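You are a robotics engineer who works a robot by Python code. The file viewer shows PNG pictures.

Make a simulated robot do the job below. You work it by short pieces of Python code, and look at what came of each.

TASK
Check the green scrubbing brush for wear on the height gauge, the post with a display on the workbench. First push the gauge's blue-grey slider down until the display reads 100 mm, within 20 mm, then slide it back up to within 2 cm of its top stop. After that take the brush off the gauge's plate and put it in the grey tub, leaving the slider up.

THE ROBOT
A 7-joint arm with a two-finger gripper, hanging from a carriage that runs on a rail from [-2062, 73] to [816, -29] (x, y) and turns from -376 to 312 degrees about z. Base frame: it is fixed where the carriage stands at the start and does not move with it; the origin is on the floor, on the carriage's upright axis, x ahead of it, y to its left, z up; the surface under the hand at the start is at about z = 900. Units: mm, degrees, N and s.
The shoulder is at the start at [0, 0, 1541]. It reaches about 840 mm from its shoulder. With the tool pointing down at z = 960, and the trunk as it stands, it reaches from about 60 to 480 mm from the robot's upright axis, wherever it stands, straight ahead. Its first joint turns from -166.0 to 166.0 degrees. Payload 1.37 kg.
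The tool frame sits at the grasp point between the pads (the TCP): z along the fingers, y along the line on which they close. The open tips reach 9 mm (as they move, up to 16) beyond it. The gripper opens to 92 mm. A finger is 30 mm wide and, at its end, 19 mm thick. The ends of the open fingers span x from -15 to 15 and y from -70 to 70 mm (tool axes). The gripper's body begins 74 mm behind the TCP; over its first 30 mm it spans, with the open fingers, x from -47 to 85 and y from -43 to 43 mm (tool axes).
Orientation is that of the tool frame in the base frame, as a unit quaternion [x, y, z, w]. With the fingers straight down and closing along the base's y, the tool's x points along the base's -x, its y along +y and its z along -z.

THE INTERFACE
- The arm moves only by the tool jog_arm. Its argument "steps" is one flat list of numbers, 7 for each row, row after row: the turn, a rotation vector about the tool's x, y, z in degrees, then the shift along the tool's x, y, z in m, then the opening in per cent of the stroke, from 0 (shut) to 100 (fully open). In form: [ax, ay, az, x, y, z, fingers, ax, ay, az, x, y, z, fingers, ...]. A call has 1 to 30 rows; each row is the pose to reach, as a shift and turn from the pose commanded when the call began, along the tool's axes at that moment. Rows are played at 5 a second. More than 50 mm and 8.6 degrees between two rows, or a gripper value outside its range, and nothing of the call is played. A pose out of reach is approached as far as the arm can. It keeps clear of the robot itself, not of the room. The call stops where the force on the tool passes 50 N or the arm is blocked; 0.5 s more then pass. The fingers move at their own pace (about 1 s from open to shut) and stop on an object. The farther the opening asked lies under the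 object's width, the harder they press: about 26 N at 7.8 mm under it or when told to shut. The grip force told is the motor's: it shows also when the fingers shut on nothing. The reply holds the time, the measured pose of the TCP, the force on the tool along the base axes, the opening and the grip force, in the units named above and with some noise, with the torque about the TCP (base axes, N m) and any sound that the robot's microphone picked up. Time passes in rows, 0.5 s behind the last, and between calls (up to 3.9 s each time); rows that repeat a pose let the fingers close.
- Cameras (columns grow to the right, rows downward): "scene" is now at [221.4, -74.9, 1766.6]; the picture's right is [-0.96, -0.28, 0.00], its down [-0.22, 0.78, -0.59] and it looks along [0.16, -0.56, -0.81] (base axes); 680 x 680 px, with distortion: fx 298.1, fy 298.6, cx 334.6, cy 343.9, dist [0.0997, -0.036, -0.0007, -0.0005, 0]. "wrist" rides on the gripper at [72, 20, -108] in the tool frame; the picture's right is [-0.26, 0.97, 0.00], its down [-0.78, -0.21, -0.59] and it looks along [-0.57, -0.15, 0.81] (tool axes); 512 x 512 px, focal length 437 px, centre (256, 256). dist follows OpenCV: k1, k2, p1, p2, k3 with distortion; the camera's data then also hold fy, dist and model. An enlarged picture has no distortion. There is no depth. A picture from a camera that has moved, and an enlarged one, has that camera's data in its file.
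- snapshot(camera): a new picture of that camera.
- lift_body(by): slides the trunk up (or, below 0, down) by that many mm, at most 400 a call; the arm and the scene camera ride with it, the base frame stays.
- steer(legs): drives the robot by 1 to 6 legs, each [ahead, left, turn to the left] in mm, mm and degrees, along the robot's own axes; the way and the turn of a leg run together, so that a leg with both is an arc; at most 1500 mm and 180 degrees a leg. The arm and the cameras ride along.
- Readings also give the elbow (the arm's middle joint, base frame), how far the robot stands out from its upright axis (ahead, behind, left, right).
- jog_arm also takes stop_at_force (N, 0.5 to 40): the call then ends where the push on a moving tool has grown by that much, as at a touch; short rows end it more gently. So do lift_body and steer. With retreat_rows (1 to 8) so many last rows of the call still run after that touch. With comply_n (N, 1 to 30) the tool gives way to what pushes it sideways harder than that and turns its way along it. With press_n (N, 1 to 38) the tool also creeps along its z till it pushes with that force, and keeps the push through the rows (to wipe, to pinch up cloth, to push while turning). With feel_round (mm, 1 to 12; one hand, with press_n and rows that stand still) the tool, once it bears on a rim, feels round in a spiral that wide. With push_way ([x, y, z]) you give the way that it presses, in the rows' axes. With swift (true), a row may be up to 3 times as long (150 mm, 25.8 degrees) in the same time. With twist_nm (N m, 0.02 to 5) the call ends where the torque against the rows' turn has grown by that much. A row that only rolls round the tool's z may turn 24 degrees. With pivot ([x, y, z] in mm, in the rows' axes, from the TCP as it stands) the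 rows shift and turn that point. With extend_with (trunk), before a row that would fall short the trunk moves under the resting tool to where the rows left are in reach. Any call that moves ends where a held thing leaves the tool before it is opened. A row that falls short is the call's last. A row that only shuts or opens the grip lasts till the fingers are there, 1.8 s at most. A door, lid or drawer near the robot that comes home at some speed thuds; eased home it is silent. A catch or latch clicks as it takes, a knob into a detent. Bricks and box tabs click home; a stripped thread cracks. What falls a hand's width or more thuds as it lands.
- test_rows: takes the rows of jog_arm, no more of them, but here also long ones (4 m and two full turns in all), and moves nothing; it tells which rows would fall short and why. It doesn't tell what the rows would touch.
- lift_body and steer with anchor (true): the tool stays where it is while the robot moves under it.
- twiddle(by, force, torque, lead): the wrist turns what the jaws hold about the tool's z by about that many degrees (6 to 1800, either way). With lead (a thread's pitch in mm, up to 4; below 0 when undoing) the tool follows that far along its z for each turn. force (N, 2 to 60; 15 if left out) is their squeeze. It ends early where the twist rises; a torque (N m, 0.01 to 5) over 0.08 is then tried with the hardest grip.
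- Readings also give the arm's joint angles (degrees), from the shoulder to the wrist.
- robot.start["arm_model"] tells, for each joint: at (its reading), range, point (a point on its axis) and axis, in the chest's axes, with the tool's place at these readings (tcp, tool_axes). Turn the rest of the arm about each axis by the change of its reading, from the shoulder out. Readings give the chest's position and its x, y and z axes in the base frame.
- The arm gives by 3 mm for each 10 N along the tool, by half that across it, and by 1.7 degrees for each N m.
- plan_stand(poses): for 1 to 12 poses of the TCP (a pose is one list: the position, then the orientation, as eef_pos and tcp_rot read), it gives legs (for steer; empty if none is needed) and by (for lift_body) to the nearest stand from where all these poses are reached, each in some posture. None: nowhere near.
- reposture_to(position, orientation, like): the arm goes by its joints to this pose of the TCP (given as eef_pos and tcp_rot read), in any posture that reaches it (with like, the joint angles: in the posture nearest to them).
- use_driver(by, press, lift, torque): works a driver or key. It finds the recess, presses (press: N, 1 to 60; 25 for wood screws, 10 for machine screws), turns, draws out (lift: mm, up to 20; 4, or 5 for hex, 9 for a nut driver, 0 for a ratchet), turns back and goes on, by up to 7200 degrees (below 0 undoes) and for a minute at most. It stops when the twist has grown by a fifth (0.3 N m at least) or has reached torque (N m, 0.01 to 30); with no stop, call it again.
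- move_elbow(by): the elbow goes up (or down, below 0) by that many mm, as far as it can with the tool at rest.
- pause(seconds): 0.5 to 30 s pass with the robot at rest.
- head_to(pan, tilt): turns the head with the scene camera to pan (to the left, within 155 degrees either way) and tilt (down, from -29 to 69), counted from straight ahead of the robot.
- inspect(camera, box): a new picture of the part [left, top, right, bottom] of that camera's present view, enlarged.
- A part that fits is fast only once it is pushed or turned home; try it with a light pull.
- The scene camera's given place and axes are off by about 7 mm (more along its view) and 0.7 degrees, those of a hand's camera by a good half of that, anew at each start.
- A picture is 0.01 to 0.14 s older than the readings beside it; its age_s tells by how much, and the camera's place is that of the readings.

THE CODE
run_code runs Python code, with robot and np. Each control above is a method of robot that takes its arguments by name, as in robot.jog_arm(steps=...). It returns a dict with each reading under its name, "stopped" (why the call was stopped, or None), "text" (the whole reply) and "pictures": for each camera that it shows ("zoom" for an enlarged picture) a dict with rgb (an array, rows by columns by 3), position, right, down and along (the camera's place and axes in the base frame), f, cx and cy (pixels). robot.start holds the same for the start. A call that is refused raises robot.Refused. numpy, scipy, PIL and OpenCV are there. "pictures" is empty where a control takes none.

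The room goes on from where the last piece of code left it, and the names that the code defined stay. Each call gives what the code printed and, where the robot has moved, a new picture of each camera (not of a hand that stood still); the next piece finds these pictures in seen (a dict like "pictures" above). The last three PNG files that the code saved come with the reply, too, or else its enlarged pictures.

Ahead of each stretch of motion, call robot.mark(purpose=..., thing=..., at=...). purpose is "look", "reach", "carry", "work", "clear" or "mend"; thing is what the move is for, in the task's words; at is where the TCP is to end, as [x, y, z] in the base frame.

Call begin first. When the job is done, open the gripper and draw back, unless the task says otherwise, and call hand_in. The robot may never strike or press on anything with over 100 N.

Request:
begin()

```text
The code runs in /workdir/runs/start0.
time: 0.0
eef_pos: [261.8, -144.9, 999.8]
tcp_rot: [-0.001, 1.0, 0.001, 0.001]
force: [0.0, 0.4, 0.7]
wrist_torque: [0.02, -0.02, 0.01]
grip_width: 91.5
gripper_force: 0.0
joint angles: [17.2, -16.2, 19.1, 91.0, 0.0, -94.0, -17.2]
elbow: [-1.2, -1.9, 1234.4]
trunk travel left (down, up): [-580.0, 80.0]
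robot x, y, heading: [3.1, -3.4, -0.2]
stands out: [329.0, 114.0, 94.0, 215.0]
chest position: [-0.3, -0.1, 1540.9]
chest axes: [[1.0, 0.0, 0.0], [0.0, 1.0, 0.0], [0.0, 0.0, 1.0]]
head pan, tilt: [-74.0, 54.1]
at 0 s; pictures: scene, wrist
```

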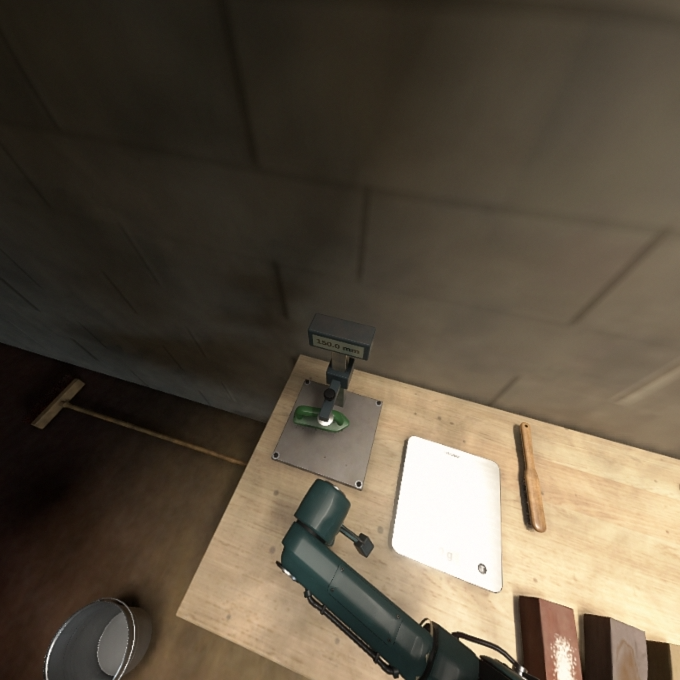

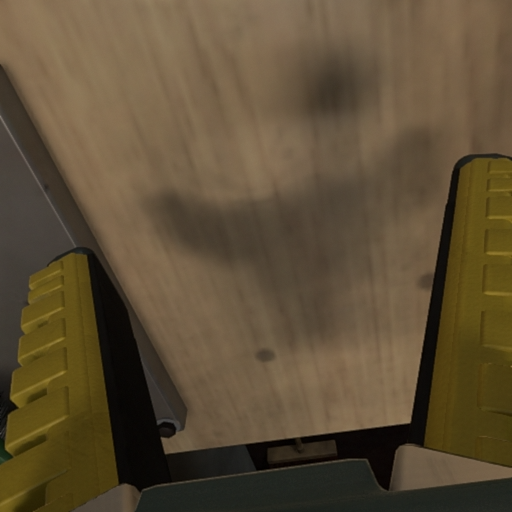

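```python
print(robot.start.keys())
print(robot.start['arm_model'])
for k,v in robot.start['pictures'].items():
    print(k,{a:b for a,b in v.items() if a!='rgb'})
r=robot.inspect(camera='scene',box=[250,300,420,500])
print(r['text'])
z1=r['pictures']['zoom']
print({a:b for a,b in z1.items() if a!='rgb'}, z1['rgb'].shape)
r=robot.inspect(camera='scene',box=[280,340,390,450])
z2=r['pictures']['zoom']
print({a:b for a,b in z2.items() if a!='rgb'}, z2['rgb'].shape)
```

```text
dict_keys(['stopped', 'text', 'time', 'eef_pos', 'tcp_rot', 'force', 'wrist_torque', 'grip_width', 'gripper_force', 'joint angles', 'elbow', 'trunk travel left (down, up)', 'robot x, y, heading', 'stands out', 'chest position', 'chest axes', 'head pan, tilt', 'pictures', 'arm_model'])
{'at': [17.21, -16.17, 19.14, 91.0, 0.0, -93.96, -17.21], 'range': [[-164.0, 164.0], [-66.0, 124.0], [-26.0, 95.0], [2.0, 147.0], [-164.0, 164.0], [-115.0, 115.0], [-172.0, 172.0]], 'point': [[0.0, 0.0, 98.3], [0.0, 0.0, 0.0], [-41.5, 12.8, -149.7], [-0.3, 0.1, -303.6], [90.8, -28.1, -332.1], [261.7, -144.3, -318.4], [261.7, -144.3, -388.4]], 'axis': [[0.0, 0.0, -1.0], [-0.2959, -0.9552, 0.0], [-0.2959, -0.9552, 0.0], [-0.2959, -0.9552, 0.0], [0.9529, -0.2952, 0.0692], [-0.2959, -0.9552, 0.0001], [0.0, -0.0001, -1.0]], 'slides': [False, False, False, False, False, False, False], 'tcp': [261.7, -144.3, -541.4], 'tool_axes': [[-1.0, 0.0, 0.0], [0.0, 1.0, -0.0001], [0.0, -0.0001, -1.0]]}
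scene {'position': array([ 221.4,  -74.9, 1766.6]), 'right': array([-0.9614, -0.2751,  0.    ]), 'down': array([-0.2228,  0.7787, -0.5866]), 'along': array([ 0.1613, -0.5639, -0.8099]), 'f': 298.1, 'cx': 334.6, 'cy': 343.9, 'fy': 298.6, 'dist': array([ 0.0997, -0.036 , -0.0007, -0.0005,  0.    ]), 'model': 'radial', 'age_s': 0.048}
wrist {'position': array([ 190.3, -124.4, 1108.6]), 'right': array([ 2.617e-01,  9.652e-01, -3.000e-04]), 'down': array([ 0.779 , -0.211 ,  0.5904]), 'along': array([ 0.5698, -0.1547, -0.8071]), 'f': 437.3, 'cx': 256.0, 'cy': 256.0, 'age_s': 0.038}
3.47 times; it has an f, cx and cy of its own
{'position': array([ 221.4,  -74.9, 1766.6]), 'right': array([-0.9614, -0.2751,  0.    ]), 'down': array([-0.2228,  0.7787, -0.5866]), 'along': array([ 0.1613, -0.5639, -0.8099]), 'f': 1033.6, 'cx': 338.5, 'cy': 151.4, 'age_s': 0.048} (680, 680, 3)
{'position': array([ 221.4,  -74.9, 1766.6]), 'right': array([-0.9614, -0.2751,  0.    ]), 'down': array([-0.2228,  0.7787, -0.5866]), 'along': array([ 0.1613, -0.5639, -0.8099]), 'f': 1849.0, 'cx': 337.2, 'cy': 26.8, 'age_s': 0.048} (680, 680, 3)
at 0 s; pictures: 002_zoom.png, 003_zoom.png
```

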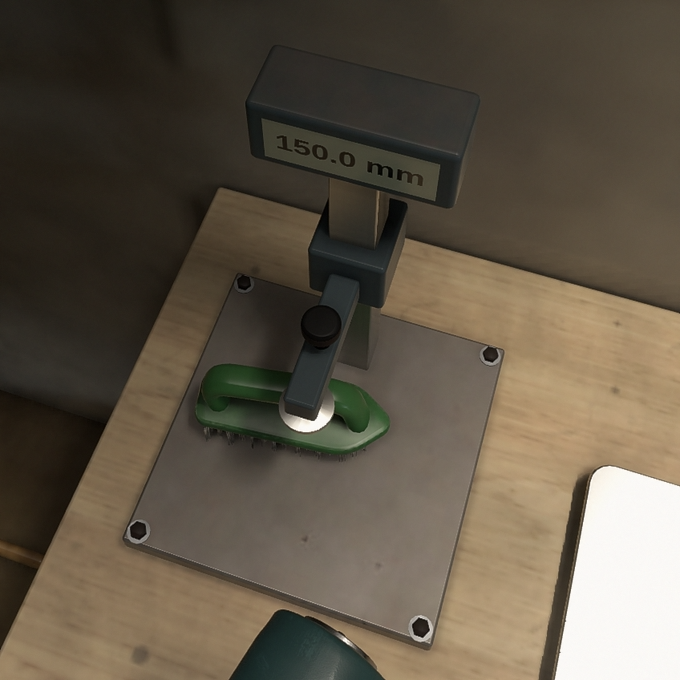

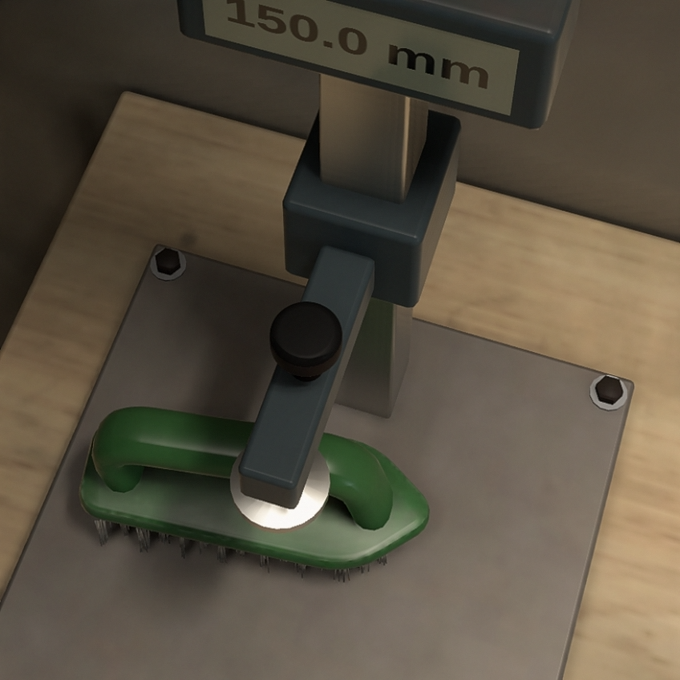

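```python
import cv2
from scipy.spatial.transform import Rotation as R
from PIL import Image
def ray(p,u,v):
    if 'dist' in p and p.get('dist') is not None:
        K=np.array([[p['f'],0,p['cx']],[0,p.get('fy',p['f']),p['cy']],[0,0,1.]])
        x,y=cv2.undistortPoints(np.array([[[u,v]]],float),K,np.array(p['dist'],float))[0,0]
    else:
        x=(u-p['cx'])/p['f'];y=(v-p['cy'])/p['f']
    d=np.array(p['along'])+x*np.array(p['right'])+y*np.array(p['down'])
    return np.array(p['position'],float),d/np.linalg.norm(d)
def onz(p,u,v,z):
    o,d=ray(p,u,v);return o+d*(z-o[2])/d[2]
def proj(p,X):
    X=np.array(X,float)-p['position']
    c=np.array([X@p['right'],X@p['down'],X@p['along']])
    if 'dist' in p and p.get('dist') is not None:
        K=np.array([[p['f'],0,p['cx']],[0,p.get('fy',p['f']),p['cy']],[0,0,1.]])
        return cv2.projectPoints(c[None,None],np.zeros(3),np.zeros(3),K,np.array(p['dist'],float))[0][0,0]
    return np.array([p['cx']+p['f']*c[0]/c[2],p['cy']+p['f']*c[1]/c[2]])
def tri(*obs):
    A=np.zeros((3,3));b=np.zeros(3);rs=[]
    for p,u,v in obs:
        o,d=ray(p,u,v);M=np.eye(3)-np.outer(d,d);A+=M;b+=M@o;rs.append((o,M))
    X=np.linalg.solve(A,b)
    return X,[round(float(np.linalg.norm(M@(X-o))),1) for o,M in rs]
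np.set_printoptions(precision=1,suppress=True)
s0=robot.start['pictures']['scene'];w0=robot.start['pictures']['wrist']
for n,(u,v) in dict(bl=(244,283),br=(490,355),fl=(139,530),fr=(421,627)).items():
    print(n,onz(z1,u,v,915))
print('bench corner',onz(z1,220,188,900),onz(s0,177,615,900),onz(s0,679,459,900))
print('post base',onz(z2,390,417,912),onz(z2,338,404,912),onz(z2,410,360,912))
print(tri((z1,139,530),(w0,166,429)))
print('brush',onz(z2,430,515,940),onz(z2,82,490,940))
r=robot.inspect(camera='scene',box=[0,500,180,680])
r=robot.inspect(camera='scene',box=[380,380,680,680])
```

```text
bl [ 434.  -498.1  915. ]
br [ 199.8 -489.8  915. ]
fl [ 441.8 -262.4  915. ]
fr [ 207.2 -254.4  915. ]
bench corner [ 496.4 -601.5  900. ] [517.9  82.9 900. ] [-593.  -566.5  900. ]
post base [ 300.9 -447.8  912. ] [ 327.5 -447.4  912. ] [ 299.1 -480.4  912. ]
(array([ 436.6, -256.4,  936.9]), [1.2, 1.2])
brush [ 267.9 -393.7  940. ] [ 427.2 -360.7  940. ]
at 0 s; pictures: 004_zoom.png, 005_zoom.png
```

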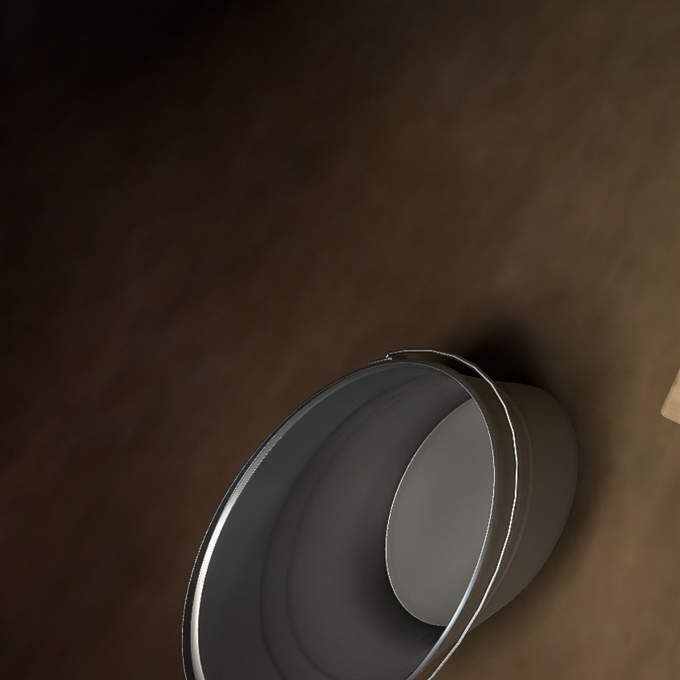

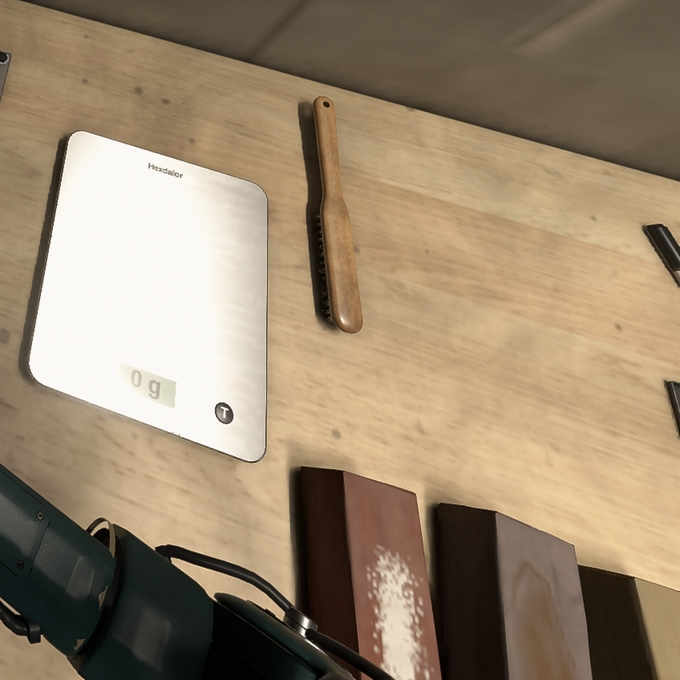

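```python
robot.mark(purpose='look',thing='grey tub',at=[261.8,-144.9,999.8])
r=robot.head_to(pan=-140,tilt=50)
print(r['text'])
print(r['pictures'].keys())
```

```text
time: 1.8
eef_pos: [261.8, -144.9, 999.8]
tcp_rot: [-0.001, 1.0, 0.001, 0.001]
force: [0.3, -0.7, 0.9]
wrist_torque: [0.0, 0.01, 0.02]
grip_width: 91.5
gripper_force: 0.0
joint angles: [17.2, -16.2, 19.1, 91.0, 0.0, -94.0, -17.2]
elbow: [-1.2, -1.9, 1234.4]
trunk travel left (down, up): [-580.0, 80.0]
robot x, y, heading: [3.1, -3.4, -0.2]
stands out: [316.0, 114.0, 94.0, 215.0]
chest position: [-0.3, -0.1, 1540.9]
chest axes: [[1.0, 0.0, 0.0], [0.0, 1.0, 0.0], [0.0, 0.0, 1.0]]
head pan, tilt: [-139.9, 49.9]
dict_keys([])
at 2 s; pictures: scene, wrist
```

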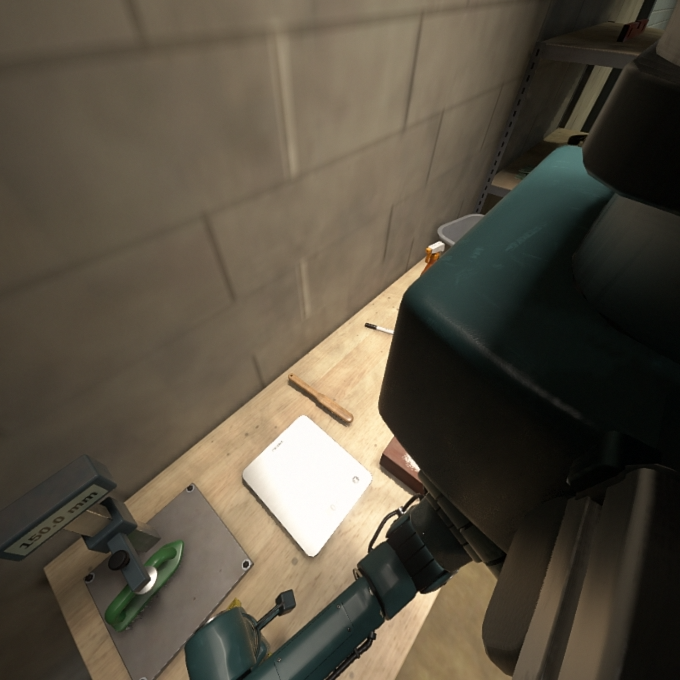

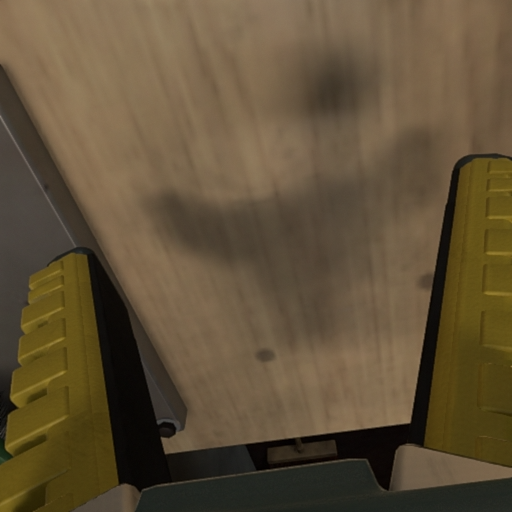

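```python
s1=seen['scene']
print({a:b for a,b in s1.items() if a!='rgb'})
z3=robot.inspect(camera='scene',box=[390,180,510,300])['pictures']['zoom']
z4=robot.inspect(camera='scene',box=[50,480,210,640])['pictures']['zoom']
z5=robot.inspect(camera='scene',box=[0,420,260,680])['pictures']['zoom']
print(onz(s1,440,230,1020),onz(s1,475,214,1020))
```

```text
{'position': array([ 137. ,  -53.1, 1772.4]), 'right': array([-0.6,  0.8,  0. ]), 'down': array([ 0.6,  0.5, -0.6]), 'along': array([-0.5, -0.4, -0.8]), 'f': 298.1, 'cx': 334.6, 'cy': 343.9, 'fy': 298.6, 'dist': array([ 0.1, -0. , -0. , -0. ,  0. ]), 'model': 'radial', 'age_s': 0.047}
[-1199.4  -531.1  1020. ] [-1434.8  -468.8  1020. ]
at 2 s; pictures: 008_zoom.png, 009_zoom.png, 010_zoom.png
```

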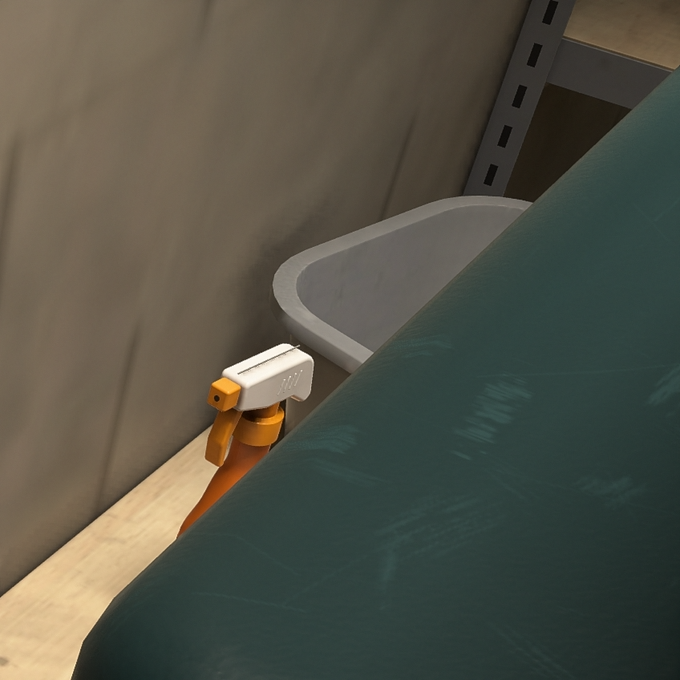

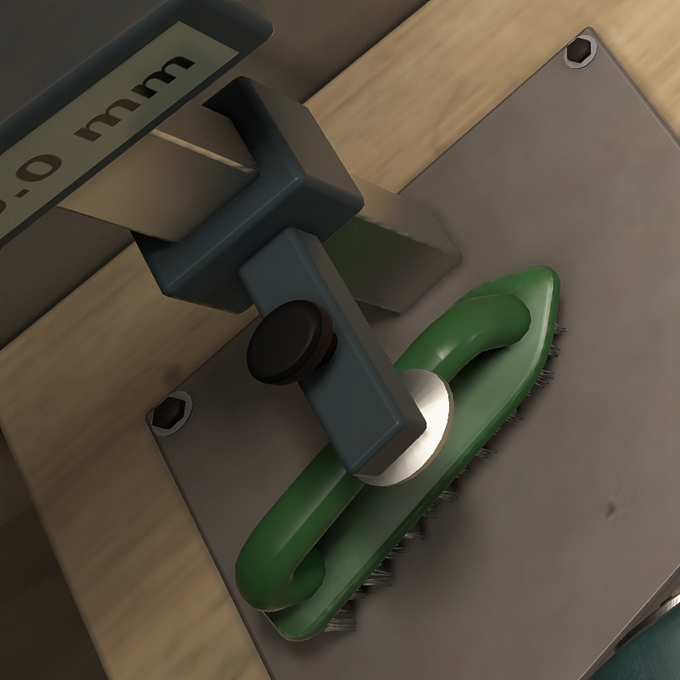

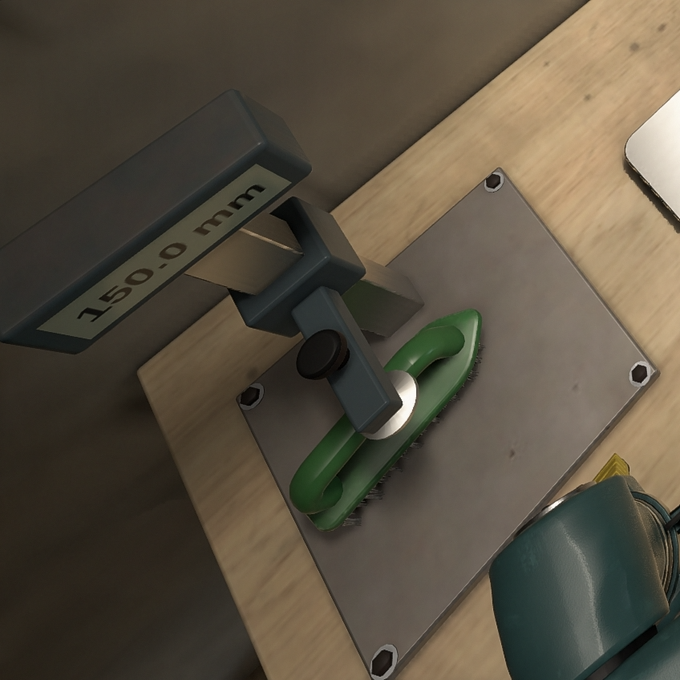

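```python
np.set_printoptions(precision=2,suppress=True)
P=dict(bl=((z1,244,283),(z5,251,395)),br=((z1,490,355),(z5,493,180)),fl=((z1,139,530),(z5,383,662)),fr=((z1,421,627),(z5,640,372)),
 corner=((z1,220,188),(z5,137,370)),knob=((z2,306,334),(z4,284,341)),tipL=((z2,241,468),(z4,349,466)),tipR=((z2,297,484),(z4,405,418)),
 post=((z2,390,417),(z4,401,314)),slidR=((z2,418,239),(z4,299,173)),slidL=((z2,285,201),(z4,163,283)),disc=((z2,280,485),(z4,398,428)),
 btip=((z2,430,515),(z4,553,268)),dispTR=((z1,440,166),(z5,258,164)),dispBR=((z1,436,201),(z5,292,182)),dispTL=((z1,262,118),(z5,37,329)),dispBL=((z1,265,155),(z5,92,339)))
for k,o in P.items(): print(k,*tri(*o))
def crop(p,box,s,name):
    im=Image.fromarray(p['rgb']).crop(box);im=im.resize((im.width*s,im.height*s),Image.BICUBIC)
    a=np.array(im).astype(float);a=255*(a/255)**0.6
    Image.fromarray(a.astype('uint8')).save(name)
crop(z2,(200,220,440,560),3,'a.png');crop(z4,(220,200,480,500),3,'b.png')
```

```text
bl [ 426.1  -481.99  946.76] [0.3, 0.3]
br [ 200.34 -478.22  939.12] [0.2, 0.2]
fl [ 433.86 -254.12  946.63] [1.3, 1.3]
fr [ 207.74 -249.59  933.43] [0.9, 0.9]
corner [ 484.17 -578.18  938.63] [0.1, 0.1]
knob [ 316.71 -365.13 1151.84] [0.9, 0.9]
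tipL [ 329.2  -322.48 1119.44] [0.3, 0.3]
tipR [ 307.87 -321.52 1118.37] [1.3, 1.3]
post [ 275.96 -326.6  1183.09] [2.7, 2.7]
slidR [ 288.46 -423.09 1138.87] [0.0, 0.0]
slidL [ 343.34 -427.37 1136.18] [0.6, 0.6]
disc [ 316.31 -327.4  1099.66] [0.5, 0.5]
btip [ 266.28 -381.37  970.19] [0.7, 0.7]
dispTR [ 260.03 -424.44 1271.99] [0.9, 0.9]
dispBR [ 259.23 -421.7  1238.94] [0.9, 0.9]
dispTL [ 368.73 -423.28 1280.31] [1.0, 1.0]
dispBL [ 370.58 -426.46 1237.46] [1.2, 1.2]
at 2 s; pictures: a.png, b.png
```

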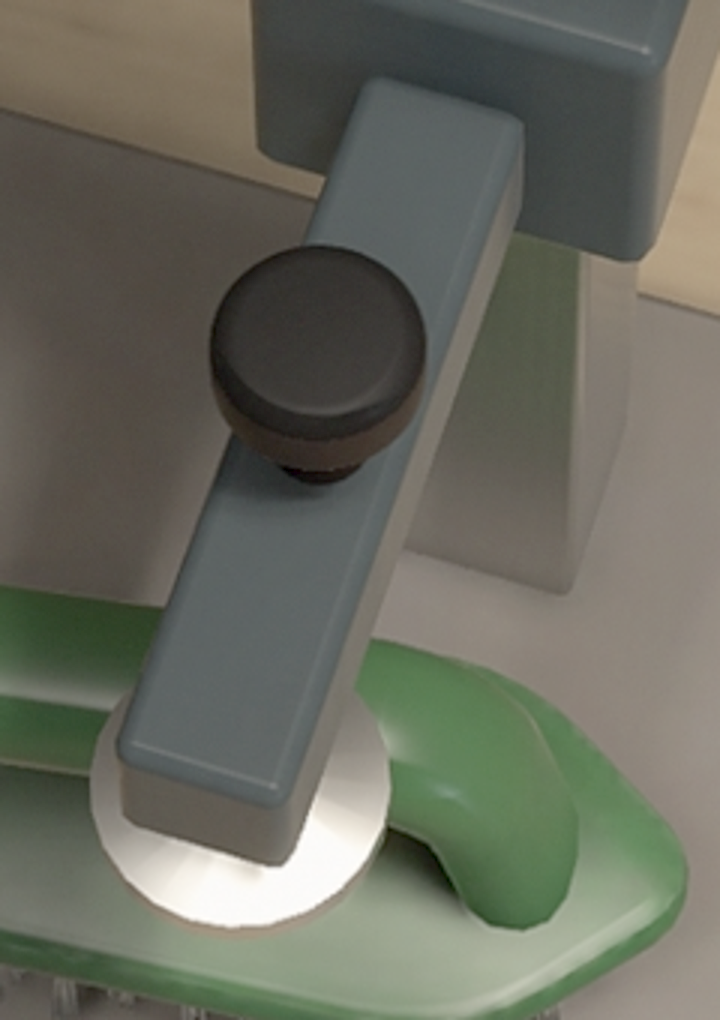

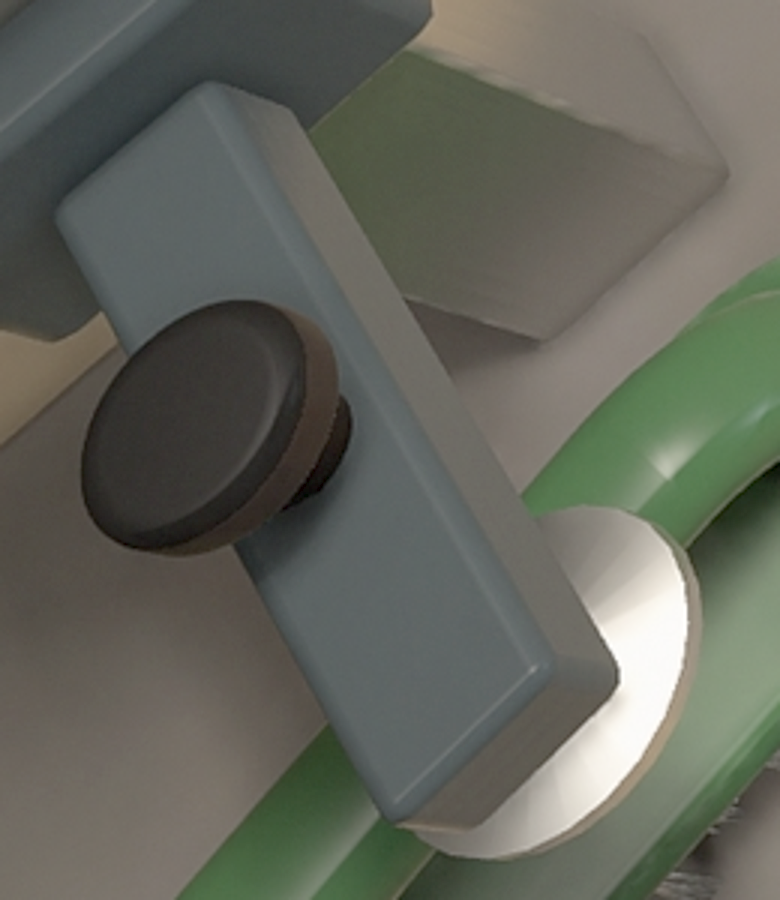

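```python
def projN(p,X):
    X=np.array(X,float).reshape(-1,3)-p['position']
    c=np.stack([X@p['right'],X@p['down'],X@p['along']],1)
    x=c[:,0]/c[:,2];y=c[:,1]/c[:,2]
    if p.get('dist') is not None:
        k1,k2,p1,p2,k3=p['dist'];r2=x*x+y*y;k=1+k1*r2+k2*r2*r2
        x,y=x*k+2*p1*x*y+p2*(r2+2*x*x),y*k+p1*(r2+2*y*y)+2*p2*x*y
    uv=np.stack([p['cx']+p['f']*x,p['cy']+p.get('fy',p['f'])*y],1)
    uv[c[:,2]<=0]=-1e4
    return uv
def ortho(p,x0,x1,y0,y1,z,s=1.5):
    xs=np.arange(x1,x0,-1/s);ys=np.arange(y0,y1,1/s)
    X,Y=np.meshgrid(xs,ys);uv=projN(p,np.stack([X,Y,np.full_like(X,z)],-1)).reshape(X.shape+(2,)).astype('float32')
    return cv2.remap(p['rgb'],uv[...,0],uv[...,1],cv2.INTER_LINEAR)
ims=[ortho(p,140,560,-620,0,900,1.2) for p in (z1,w0,z5,s0)]
Image.fromarray(np.hstack(ims)).save('a.png')
crop(w0,(120,340,280,480),5,'b.png')
crop(z1,(100,490,260,680),4,'c.png')
```

```text
at 2 s; pictures: b.png, c.png
```

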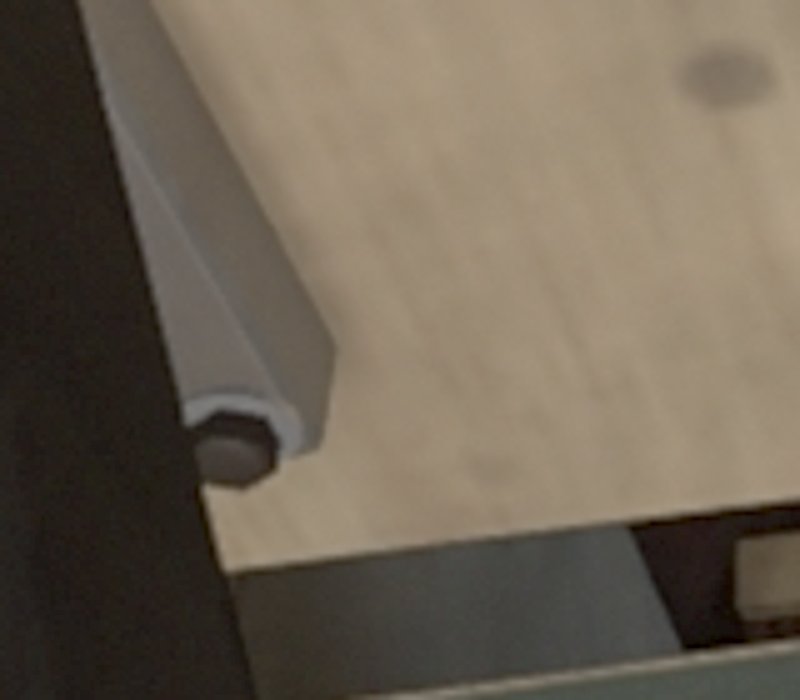

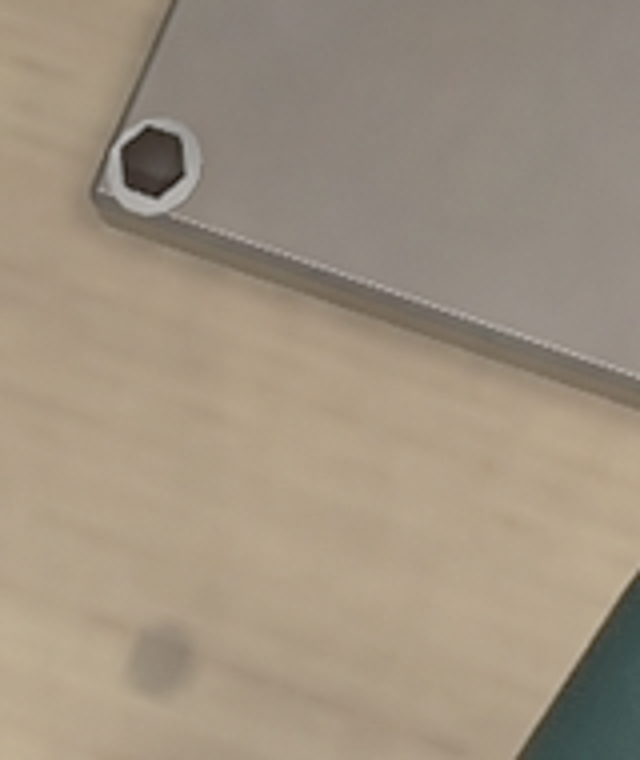

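View /workdir/runs/start0/a.png

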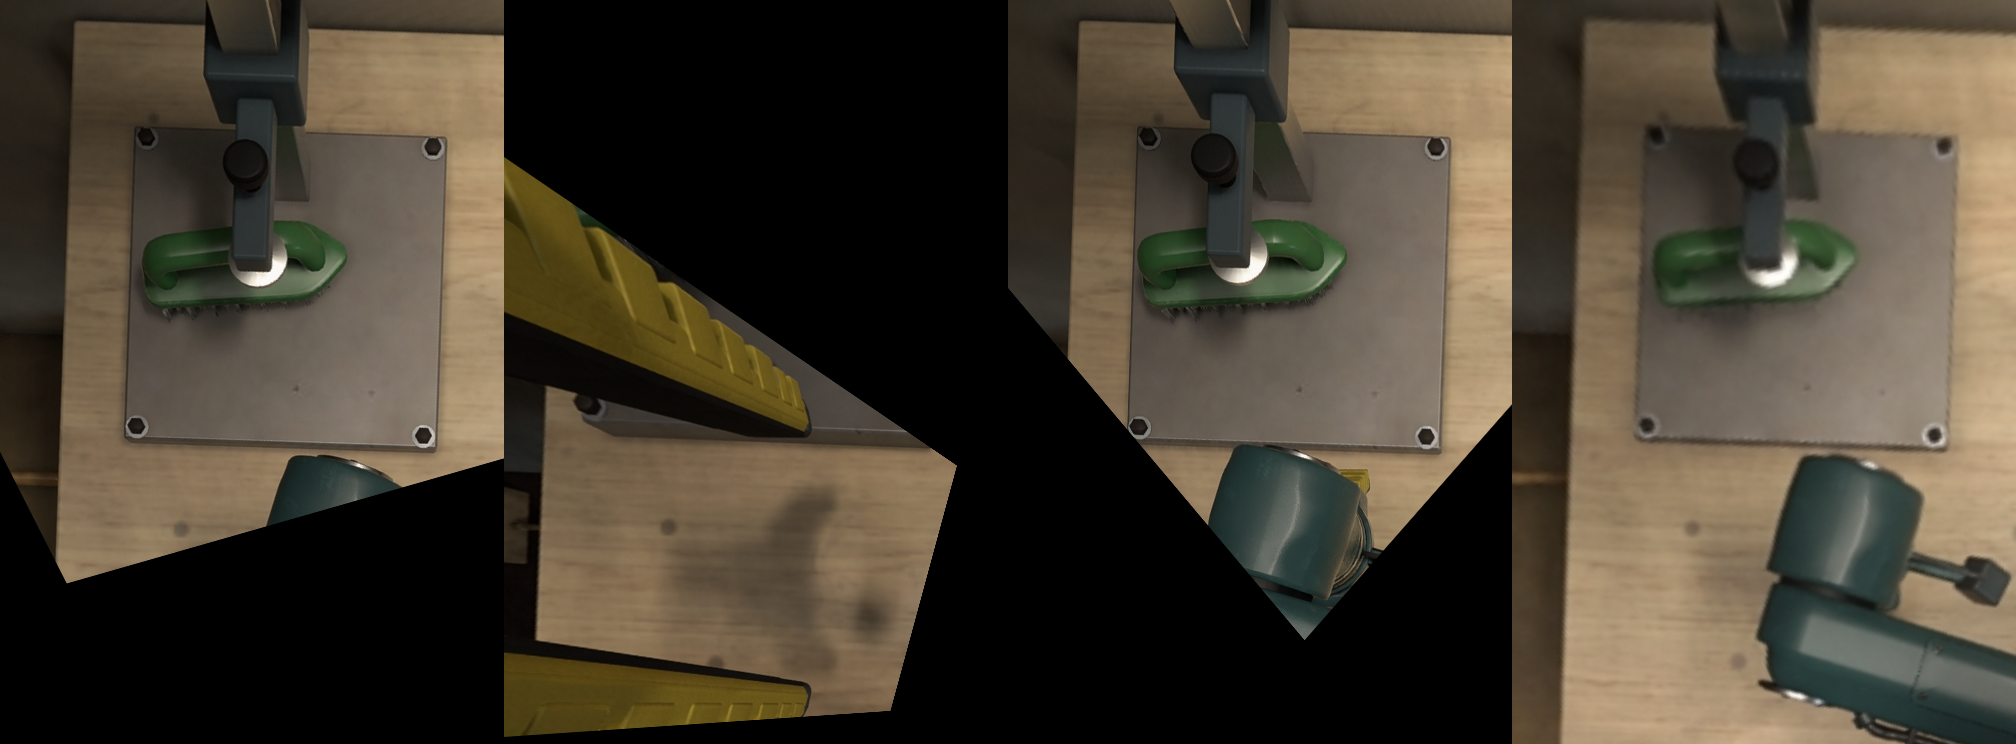

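```python
from scipy.optimize import least_squares
for p in (s0,s1,z1,z2,z3,z4,z5): p['cam']='s'
w0['cam']='w'
def corr(p,e):
    M=np.stack([p['right'],p['down'],p['along']],1)
    q=dict(p);q['position']=p['position']+M@e[3:6]
    M2=M@R.from_rotvec(np.radians(e[:3])).as_matrix()
    q['right'],q['down'],q['along']=M2.T
    return q
def o2px(p,u,v,k): return tuple(projN(p,[560-(u-504*k)/1.2,-620+v/1.2,900])[0])
OB={
'bl':('bolt',[(z2,168,262),(z4,169,412)]),'br':('bolt',[(z2,609,390),(z4,578,50)]),
'fl':('bolt',[(z1,138.3,530),(z5,383,662),(w0,166.5,432)]),'fr':('bolt',[(z1,421,627),(z5,640,372)]),
'corner':('bench',[(z2,124,92),(z5,137,370)]),
'knot1':('bench',[(z1,140.3,655),(w0,265.3,355.3)]),
'knot2':('bench',[(s0,*o2px(s0,1738,661,3)),(w0,427,281)]),
'knot3':('bench',[(z2,187,240),(z4,172,375)]),
'pcb':('bench',[(z1,126,546),(w0,187,409.5)]),
'pct':('plate',[(z1,123.5,538),(w0,184,430)]),
'post':('plate',[(z2,389.5,417.5),(z4,463,258)]),
'spot':('plate',[(z1,305,539),(z4,612,509)]),
'knob':(None,[(z2,306,333),(z4,282.5,341)]),
'tipL':('arm',[(z2,240,471),(z4,349,470)]),'tipR':('arm',[(z2,295,486),(z4,402,422)]),
'rootL':('arm',[(z2,323,245),(z4,238,270)]),'rootR':('arm',[(z2,374,259),(z4,290,227)]),
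'slidR':(None,[(z2,416,238),(z4,299,173)]),'disc':(None,[(z2,280,483),(z4,397,427)]),
'btip':(None,[(z2,430,515),(z4,553,268)]),
'dispTR':('dt',[(z1,440,166),(z5,258,164)]),'dispBR':('db',[(z1,436,201),(z5,292,182)]),'dispTL':('dt',[(z1,262,118),(z5,37,329)]),'dispBL':('db',[(z1,265,155),(z5,92,339)])}
def BA(OB,show=True,extra=None):
    names=list(OB);planes=sorted({v[0] for v in OB.values() if v[0]})
    X0=np.array([tri(*OB[n][1])[0] for n in names])
    h0=[np.mean([X0[i,2] for i,n in enumerate(names) if OB[n][0]==pl]) for pl in planes]
    def res(x):
        E={'s':x[:6],'w':x[6:12]};H=dict(zip(planes,x[12:12+len(planes)]));X=x[12+len(planes):].reshape(-1,3)
        out=list(x[:3]/0.45)+list(x[3:6]/np.array([4,4,7]))+list(x[6:9]/0.28)+list(x[9:12]/np.array([2.4,2.4,4]))
        if 'bench' in H: out.append((H['bench']-900)/12)
        for n,Xi in zip(names,X):
            pl,obs=OB[n]
            if pl: out.append((Xi[2]-H[pl])/0.5)
            for p,u,v in obs:
                out+=list((projN(corr(p,E[p['cam']]),Xi)[0]-[u,v])/(max(1.0,p['f']/1100)))
        if extra: out+=extra(dict(zip(names,X)),H)
        return np.array(out)
    s=least_squares(res,np.r_[np.zeros(12),h0,X0.ravel()],loss='soft_l1',f_scale=2)
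    x=s.x;sd=np.sqrt(np.diag(np.linalg.inv(s.jac.T@s.jac)))
    X=dict(zip(names,x[12+len(planes):].reshape(-1,3)));S=sd[12+len(planes):].reshape(-1,3)
    if show:
        print('cost',s.cost,'es',x[:6],'ew',x[6:12]);print(dict(zip(planes,x[12:12+len(planes)].round(1))))
        for n,q in zip(names,S): print(n,X[n],q)
    return {'s':x[:6],'w':x[6:12]},dict(zip(planes,x[12:])),X
E,H,X=BA(OB)
```

```text
cost 10.071031130442123 es [ 0.07 -0.02 -0.26 -4.24 -0.27 -1.58] ew [ 0.14  0.03  0.12  0.21 -1.47 -0.92]
{'arm': np.float64(1114.9), 'bench': np.float64(910.1), 'bolt': np.float64(934.4), 'db': np.float64(1230.6), 'dt': np.float64(1268.9), 'plate': np.float64(927.6)}
bl [ 433.81 -488.68  934.4 ] [4.13 4.59 4.77]
br [ 204.05 -482.01  934.4 ] [2.87 4.51 4.77]
fl [ 440.54 -256.78  934.4 ] [3.25 2.64 4.73]
fr [ 210.13 -250.41  934.38] [1.71 2.34 4.77]
corner [ 498.87 -595.88  910.12] [5.03 5.75 4.92]
knot1 [ 409.57 -177.14  910.07] [2.84 2.06 4.9 ]
knot2 [371.99 -69.47 910.09] [2.66 1.91 4.9 ]
knot3 [ 434.42 -516.07  910.12] [4.22 4.92 4.92]
pcb [ 451.71 -248.53  910.23] [3.38 2.68 4.9 ]
pct [ 451.46 -249.26  927.58] [3.44 2.65 4.83]
post [ 304.18 -440.68  927.62] [3.1  4.12 4.88]
spot [ 313.43 -288.63  927.59] [2.44 2.73 4.88]
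knob [ 321.79 -369.07 1145.98] [3.1  4.76 8.66]
tipL [ 333.82 -323.83 1114.91] [2.77 3.6  7.18]
tipR [ 312.9  -322.84 1114.94] [2.6  3.56 7.18]
rootL [ 331.12 -423.02 1114.89] [3.17 4.62 7.18]
rootR [ 309.68 -422.11 1114.89] [3.01 4.61 7.19]
slidR [ 295.24 -433.16 1123.44] [3.2  5.9  9.48]
disc [ 321.64 -332.53 1090.13] [2.97 4.14 8.8 ]
btip [ 270.41 -386.16  960.41] [ 2.83  5.02 10.47]
dispTR [ 264.44 -427.95 1268.86] [2.86 6.19 8.5 ]
dispBR [ 264.39 -428.49 1230.64] [2.85 5.89 8.48]
dispTL [ 377.39 -432.23 1268.92] [3.99 6.27 8.5 ]
dispBL [ 377.   -431.65 1230.59] [3.91 5.97 8.48]
at 2 s; pictures: none, as the robot has not moved
```

```python
R0=R.from_quat([0,1,0,0])
def ori(yaw,tilt=0):
    # yaw about base z from the start orientation; tilt leans the wrist toward the tool's +x (camera) side
    return R.from_euler('z',yaw,degrees=True)*R0*R.from_euler('y',-tilt,degrees=True)
Rs=ori(-90+1.7,25);Rb=ori(-180+6,25)
print(Rs.as_matrix().T,Rb.as_matrix().T)
def pose(p,Rr): return [float(a) for a in list(p)+list(Rr.as_quat())]
print(robot.plan_stand(poses=[pose([322,-340,1110],Rs),pose([322,-340,1055],Rs)])['text'])
print(robot.plan_stand(poses=[pose([322,-340,1110],Rs),pose([322,-340,1055],Rs),pose([370,-376,980],Rb),pose([420,-372,1090],Rb)])['text'])
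print(robot.plan_stand(poses=[pose([-1320,-380,990],Rb),pose([-1320,-380,1200],Rb)])['text'])
print(robot.plan_stand(poses=[pose([-2300,-100,1100],ori(-180,0))])['text'])
import inspect as _i
print([m for m in dir(robot) if not m.startswith('_')])
```

```text
[[-0.03  0.91 -0.42]
 [ 1.    0.03  0.  ]
 [ 0.01 -0.42 -0.91]] [[ 0.9   0.09 -0.42]
 [ 0.1  -0.99  0.  ]
 [-0.42 -0.04 -0.91]]
legs: []
by: 0.0
legs: [[248.6, -8.8, 0.0]]
by: -100.0
legs: [[-973.8, 34.4, 0.0]]
by: -200.0
legs: None
by: None
['Refused', 'start']
at 2 s; pictures: scene, wrist
```

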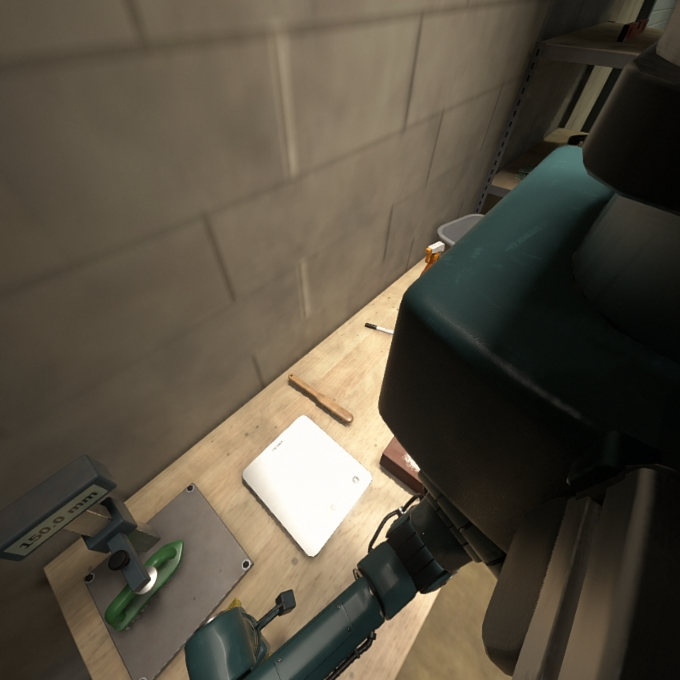

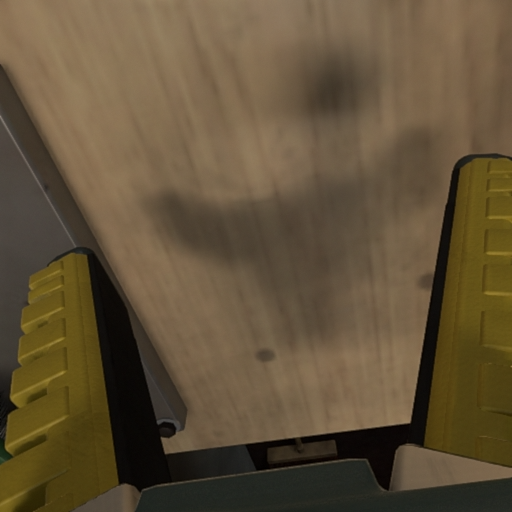

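```python
AM=robot.start['arm_model'];AT=np.array(AM['at']);RG=np.array(AM['range']);AP=np.array(AM['point']);AX=np.array(AM['axis']);AX=AX/np.linalg.norm(AX,axis=1)[:,None]
def fk(q,chest=(0,0,1541),hd=0):
    Rm=R.from_euler('z',hd,degrees=True).as_matrix();t=np.array(chest,float);pts=[]
    for i in range(7):
        pts.append(Rm@AP[i]+t)
        Ri=R.from_rotvec(AX[i]*np.radians(q[i]-AT[i])).as_matrix()
        t=t+Rm@(AP[i]-Ri@AP[i]);Rm=Rm@Ri
    return Rm@np.array(AM['tcp'])+t,Rm@np.array(AM['tool_axes']).T,np.array(pts)
def ik(p,Rr,chest,hd,q0=AT):
    def f(q):
        P,M,_=fk(q,chest,hd)
        return np.r_[P-p,3*np.degrees((R.from_matrix(M)*Rr.inv()).as_rotvec()),0.01*(q-q0)]
    s=least_squares(f,np.clip(q0,RG[:,0]+1,RG[:,1]-1),bounds=(RG[:,0],RG[:,1]))
    return s.x,np.linalg.norm(s.fun[:6])
np.set_printoptions(precision=1,suppress=True,linewidth=160)
for cx,hd,dz in [(0,0,0),(260,-50,0),(350,-65,0),(450,-75,0),(350,-65,-60),(350,-65,-100),(450,-75,-60)]:
    ch=(cx,-0.0354*cx,1541+dz);print(cx,hd,dz);q=AT
    for p,Rr in [([322,-300,1190],Rs),([322,-340,1110],Rs),([322,-340,1058],Rs),([430,-370,1130],Rb),([370,-376,980],Rb),([370,-376,980],ori(-174,15)),([400,-200,1200],Rb)]:
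        q,e=ik(np.array(p,float),Rr,ch,hd,q);print('   ',p,q,round(e,1),'elbow',fk(q,ch,hd)[2][3])
```

```text
0 0 0
    [322, -300, 1190] [  24.4    3.1   25.3   89.7  -23.2 -105.2   55.2] 0.0 elbow [ 103.3  -46.9 1264.9]
    [322, -340, 1110] [ 29.6   6.2  17.8  79.3 -21.2 -89.7  56.3] 0.0 elbow [  97.8  -55.5 1257.9]
    [322, -340, 1058] [ 29.6   7.3  13.2  73.5 -21.4 -81.   59.7] 0.0 elbow [  93.5  -53.  1252.7]
    [430, -370, 1130] [ 28.8  71.5 -12.7  16.6 -14.6 -86.8 146.2] 35.8 elbow [ 262.3 -144.5 1441. ]
    [370, -376, 980] [ 32.4  57.2 -12.7  16.4 -16.1 -68.3 146.9] 51.4 elbow [ 223.9 -142.3 1369.8]
    [370, -376, 980] [ 34.6  57.2 -12.7  17.5 -10.6 -65.3 143.4] 33.6 elbow [ 218.2 -150.8 1369.7]
    [400, -200, 1200] [ 15.3  92.2 -26.    2.   -7.7 -99.7 160.4] 31.2 elbow [ 301.5  -82.4 1516.2]
260 -50 0
    [322, -300, 1190] [   6.6  -32.4   28.5  126.9  -13.1 -101.1   26.7] 0.0 elbow [ 227.4   40.3 1251.4]
    [322, -340, 1110] [ 11.9 -26.2  21.3 113.3 -10.9 -85.8  25.1] 0.0 elbow [ 237.7   32.5 1242.8]
    [322, -340, 1058] [ 11.9 -25.2  16.6 107.  -11.2 -76.   27. ] 0.0 elbow [ 234.1   39.3 1240.6]
    [430, -370, 1130] [  -4.3    6.5   34.6   59.4  -21.5 -115.   121.6] 0.0 elbow [ 362.4 -114.2 1291.7]
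    [370, -376, 980] [  2.4   8.4  20.1  47.3 -21.1 -89.5 124.3] 0.0 elbow [ 338.1 -110.6 1266.5]
    [370, -376, 980] [  6.6   2.8  23.7  54.5 -13.3 -88.1 118.7] 0.0 elbow [ 319.9 -100.1 1261.6]
    [400, -200, 1200] [ -24.3  -63.2   95.    69.3  -16.7 -115.   142. ] 24.9 elbow [ 235.6    2.5 1356.7]
350 -65 0
    [322, -300, 1190] [ 16.1 -35.7  29.5 130.2  -3.1 -99.1   6. ] 0.0 elbow [ 338.7   59.7 1255.7]
    [322, -340, 1110] [ 17.7 -28.8  22.4 115.9  -2.4 -84.6   5.3] 0.0 elbow [ 342.6   45.  1245.6]
    [322, -340, 1058] [ 17.7 -27.7  17.7 109.6  -2.5 -74.7   5.8] 0.0 elbow [ 341.7   52.1 1243.4]
    [430, -370, 1130] [  -9.7   -3.6   34.3   73.7  -24.1 -115.   110.4] 0.0 elbow [ 407.   -94.7 1269.4]
    [370, -376, 980] [ -1.4  -0.5  20.1  59.1 -23.3 -88.1 113.1] 0.0 elbow [ 387.3  -87.6 1250. ]
    [370, -376, 980] [  3.6  -3.6  22.7  64.1 -14.5 -87.4 106.6] 0.0 elbow [ 377.1  -81.5 1249.6]
    [400, -200, 1200] [ -26.4  -66.    77.2   93.1  -20.7 -115.   127.3] 28.3 elbow [ 289.3   36.  1331.5]
450 -75 0
    [322, -300, 1190] [  34.6  -30.1   32.6  124.6    9.1 -103.4  -17.3] 0.0 elbow [ 462.2   18.4 1251.9]
    [322, -340, 1110] [ 31.6 -24.5  24.9 111.5   7.6 -88.  -16.9] 0.0 elbow [ 458.2   11.6 1243.5]
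    [322, -340, 1058] [ 31.6 -23.5  20.3 105.6   7.8 -78.5 -18.2] 0.0 elbow [ 460.3   18.7 1240.4]
    [430, -370, 1130] [  -5.9   -3.1   19.6   92.3  -26.4 -113.3   95.3] 0.0 elbow [ 474.8  -80.8 1245.9]
    [370, -376, 980] [  3.8   1.2   6.9  73.2 -25.  -84.3  98.4] 0.0 elbow [ 461.6  -74.5 1235.7]
    [370, -376, 980] [  9.2   0.4   8.9  76.3 -15.  -85.7  91. ] 0.0 elbow [ 456.2  -76.6 1236.9]
    [400, -200, 1200] [ -16.1  -66.    63.7  109.9  -25.2 -115.   105.5] 6.0 elbow [ 391.2   81.4 1320.4]
350 -65 -60
    [322, -300, 1190] [  16.1  -31.6   37.1  132.6   -3.3 -113.2    5.2] 0.0 elbow [ 345.1   18.9 1196.4]
    [322, -340, 1110] [ 17.7 -28.3  28.6 121.1  -2.4 -96.5   4.8] 0.0 elbow [ 345.2   25.2 1188. ]
    [322, -340, 1058] [ 17.7 -29.1  23.5 116.6  -2.4 -86.1   5.3] 0.0 elbow [ 342.9   43.2 1186.2]
    [430, -370, 1130] [  -9.7  -17.4   71.6   50.3  -24.1 -115.   110.4] 0.0 elbow [ 407.   -94.7 1269.4]
    [370, -376, 980] [ -1.4 -16.9  56.2  42.7 -23.3 -91.2 111.8] 0.0 elbow [ 385.8  -84.5 1233.4]
    [370, -376, 980] [  3.6 -20.1  59.3  46.8 -14.4 -90.  105.9] 0.0 elbow [ 376.3  -79.4 1235.9]
    [400, -200, 1200] [ -25.3  -66.    72.2  108.   -24.2 -115.   121.3] 60.6 elbow [ 280.1   45.6 1266.4]
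350 -65 -100
    [322, -300, 1190] [  16.1  -43.2   61.   122.    -3.3 -115.     5.1] 0.0 elbow [ 346.1   12.8 1189.7]
    [322, -340, 1110] [ 17.7 -39.6  51.8 111.8  -2.4 -99.2   4.7] 0.0 elbow [ 345.9   19.3 1175.9]
    [322, -340, 1058] [ 17.7 -40.6  46.1 108.6  -2.4 -89.2   5.1] 0.0 elbow [ 343.4   38.8 1170.8]
    [430, -370, 1130] [  -9.7  -21.6   89.3   36.8  -24.1 -115.   110.4] 0.0 elbow [ 407.   -94.7 1269.4]
    [370, -376, 980] [ -1.4 -24.   74.7  32.6 -23.3 -92.3 111.3] 0.0 elbow [ 385.3  -83.5 1227.1]
    [370, -376, 980] [  3.6 -27.3  78.   36.2 -14.4 -91.  105.7] 0.0 elbow [ 376.1  -78.8 1231. ]
    [400, -200, 1200] [ -25.   -66.    70.9  115.3  -26.9 -115.   117.3] 80.0 elbow [ 278.    48.  1225.3]
450 -75 -60
    [322, -300, 1190] [  34.6  -29.2   43.7  124.3    9.8 -115.   -15.3] 0.0 elbow [ 451.1  -13.  1202.7]
    [322, -340, 1110] [ 31.6 -26.4  34.9 113.9   7.7 -98.5 -15.5] 0.0 elbow [ 453.2   -5.  1192.4]
    [322, -340, 1058] [ 31.6 -27.   29.9 109.7   7.6 -88.7 -16.8] 0.0 elbow [ 458.    10.8 1188.1]
    [430, -370, 1130] [  -5.9  -20.    59.3   71.4  -26.8 -115.    94.3] 0.0 elbow [ 475.9  -83.9 1236.2]
    [370, -376, 980] [  3.8 -17.1  44.1  59.6 -24.9 -89.1  96.2] 0.0 elbow [ 460.9  -70.8 1209. ]
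    [370, -376, 980] [  9.2 -17.6  46.4  61.7 -15.  -90.4  89.7] 0.0 elbow [ 455.9  -74.1 1212.6]
    [400, -200, 1200] [ -13.4  -66.    61.5  121.6  -27.7 -115.    98.1] 34.9 elbow [ 393.    89.3 1259.4]
at 2 s; pictures: none, as the robot has not moved
```

```python
from scipy.interpolate import PchipInterpolator
ST=dict(r) if False else dict(robot.start)
def upd(r,show=True):
    global ST
    if 'eef_pos' in r: ST=r
    if show: print({k:r.get(k) for k in ('stopped','time','eef_pos','tcp_rot','force','wrist_torque','grip_width','gripper_force','joint angles','elbow','chest position','robot x, y, heading')})
    return r
def cur(): return np.array(ST['eef_pos'],float),R.from_quat(ST['tcp_rot'])
G=[100.]
def rows(wps,v=32,w=6.5,nmin=3,start=None):
    # wps: list of (pos, Rot, opening %); a smooth path through them
    p0,Q0=start or cur()
    K=[np.r_[0,0,0,0,0,0,G[0]]]
    for p,Q,g in wps: K.append(np.r_[np.degrees((Q0.inv()*Q).as_rotvec()),Q0.inv().apply(np.array(p,float)-p0),g])
    K=np.array(K);d=np.diff(K,axis=0)
    L=np.maximum(np.maximum(np.linalg.norm(d[:,:3],axis=1)/w,np.linalg.norm(d[:,3:6],axis=1)/v),0.2)
    s=np.r_[0,np.cumsum(L)];f=PchipInterpolator(s,K)
    n=max(nmin,int(np.ceil(s[-1]+1.5)))
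    while True:
        sp=np.minimum(1,np.minimum(np.arange(n)+0.7,n-np.arange(n)-0.3)/2.2)
        out=f(np.cumsum(sp)/sp.sum()*s[-1]);dd=np.diff(np.vstack([K[0],out]),axis=0)
        if np.linalg.norm(dd[:,:3],axis=1).max()<8.3 and np.linalg.norm(dd[:,3:6],axis=1).max()<48: break
        n+=1
    out[:,3:6]/=1000;out[:,6]=np.clip(out[:,6],0,100)
    return out
def flat(o): return [float(a) for a in np.array(o).ravel()]
def move(wps,v=32,w=6.5,nmin=3,start=None,**kw):
    o=rows(wps,v,w,nmin,start);r=robot.jog_arm(steps=flat(o),**kw);G[0]=wps[-1][2];return upd(r)
wp=[([232,-155,1160],ori(-28.3,25),60)]
t=robot.test_rows(steps=flat(rows(wp)));print(t['text'])
```

```text
every row is in reach
at 2 s; pictures: scene, wrist
```

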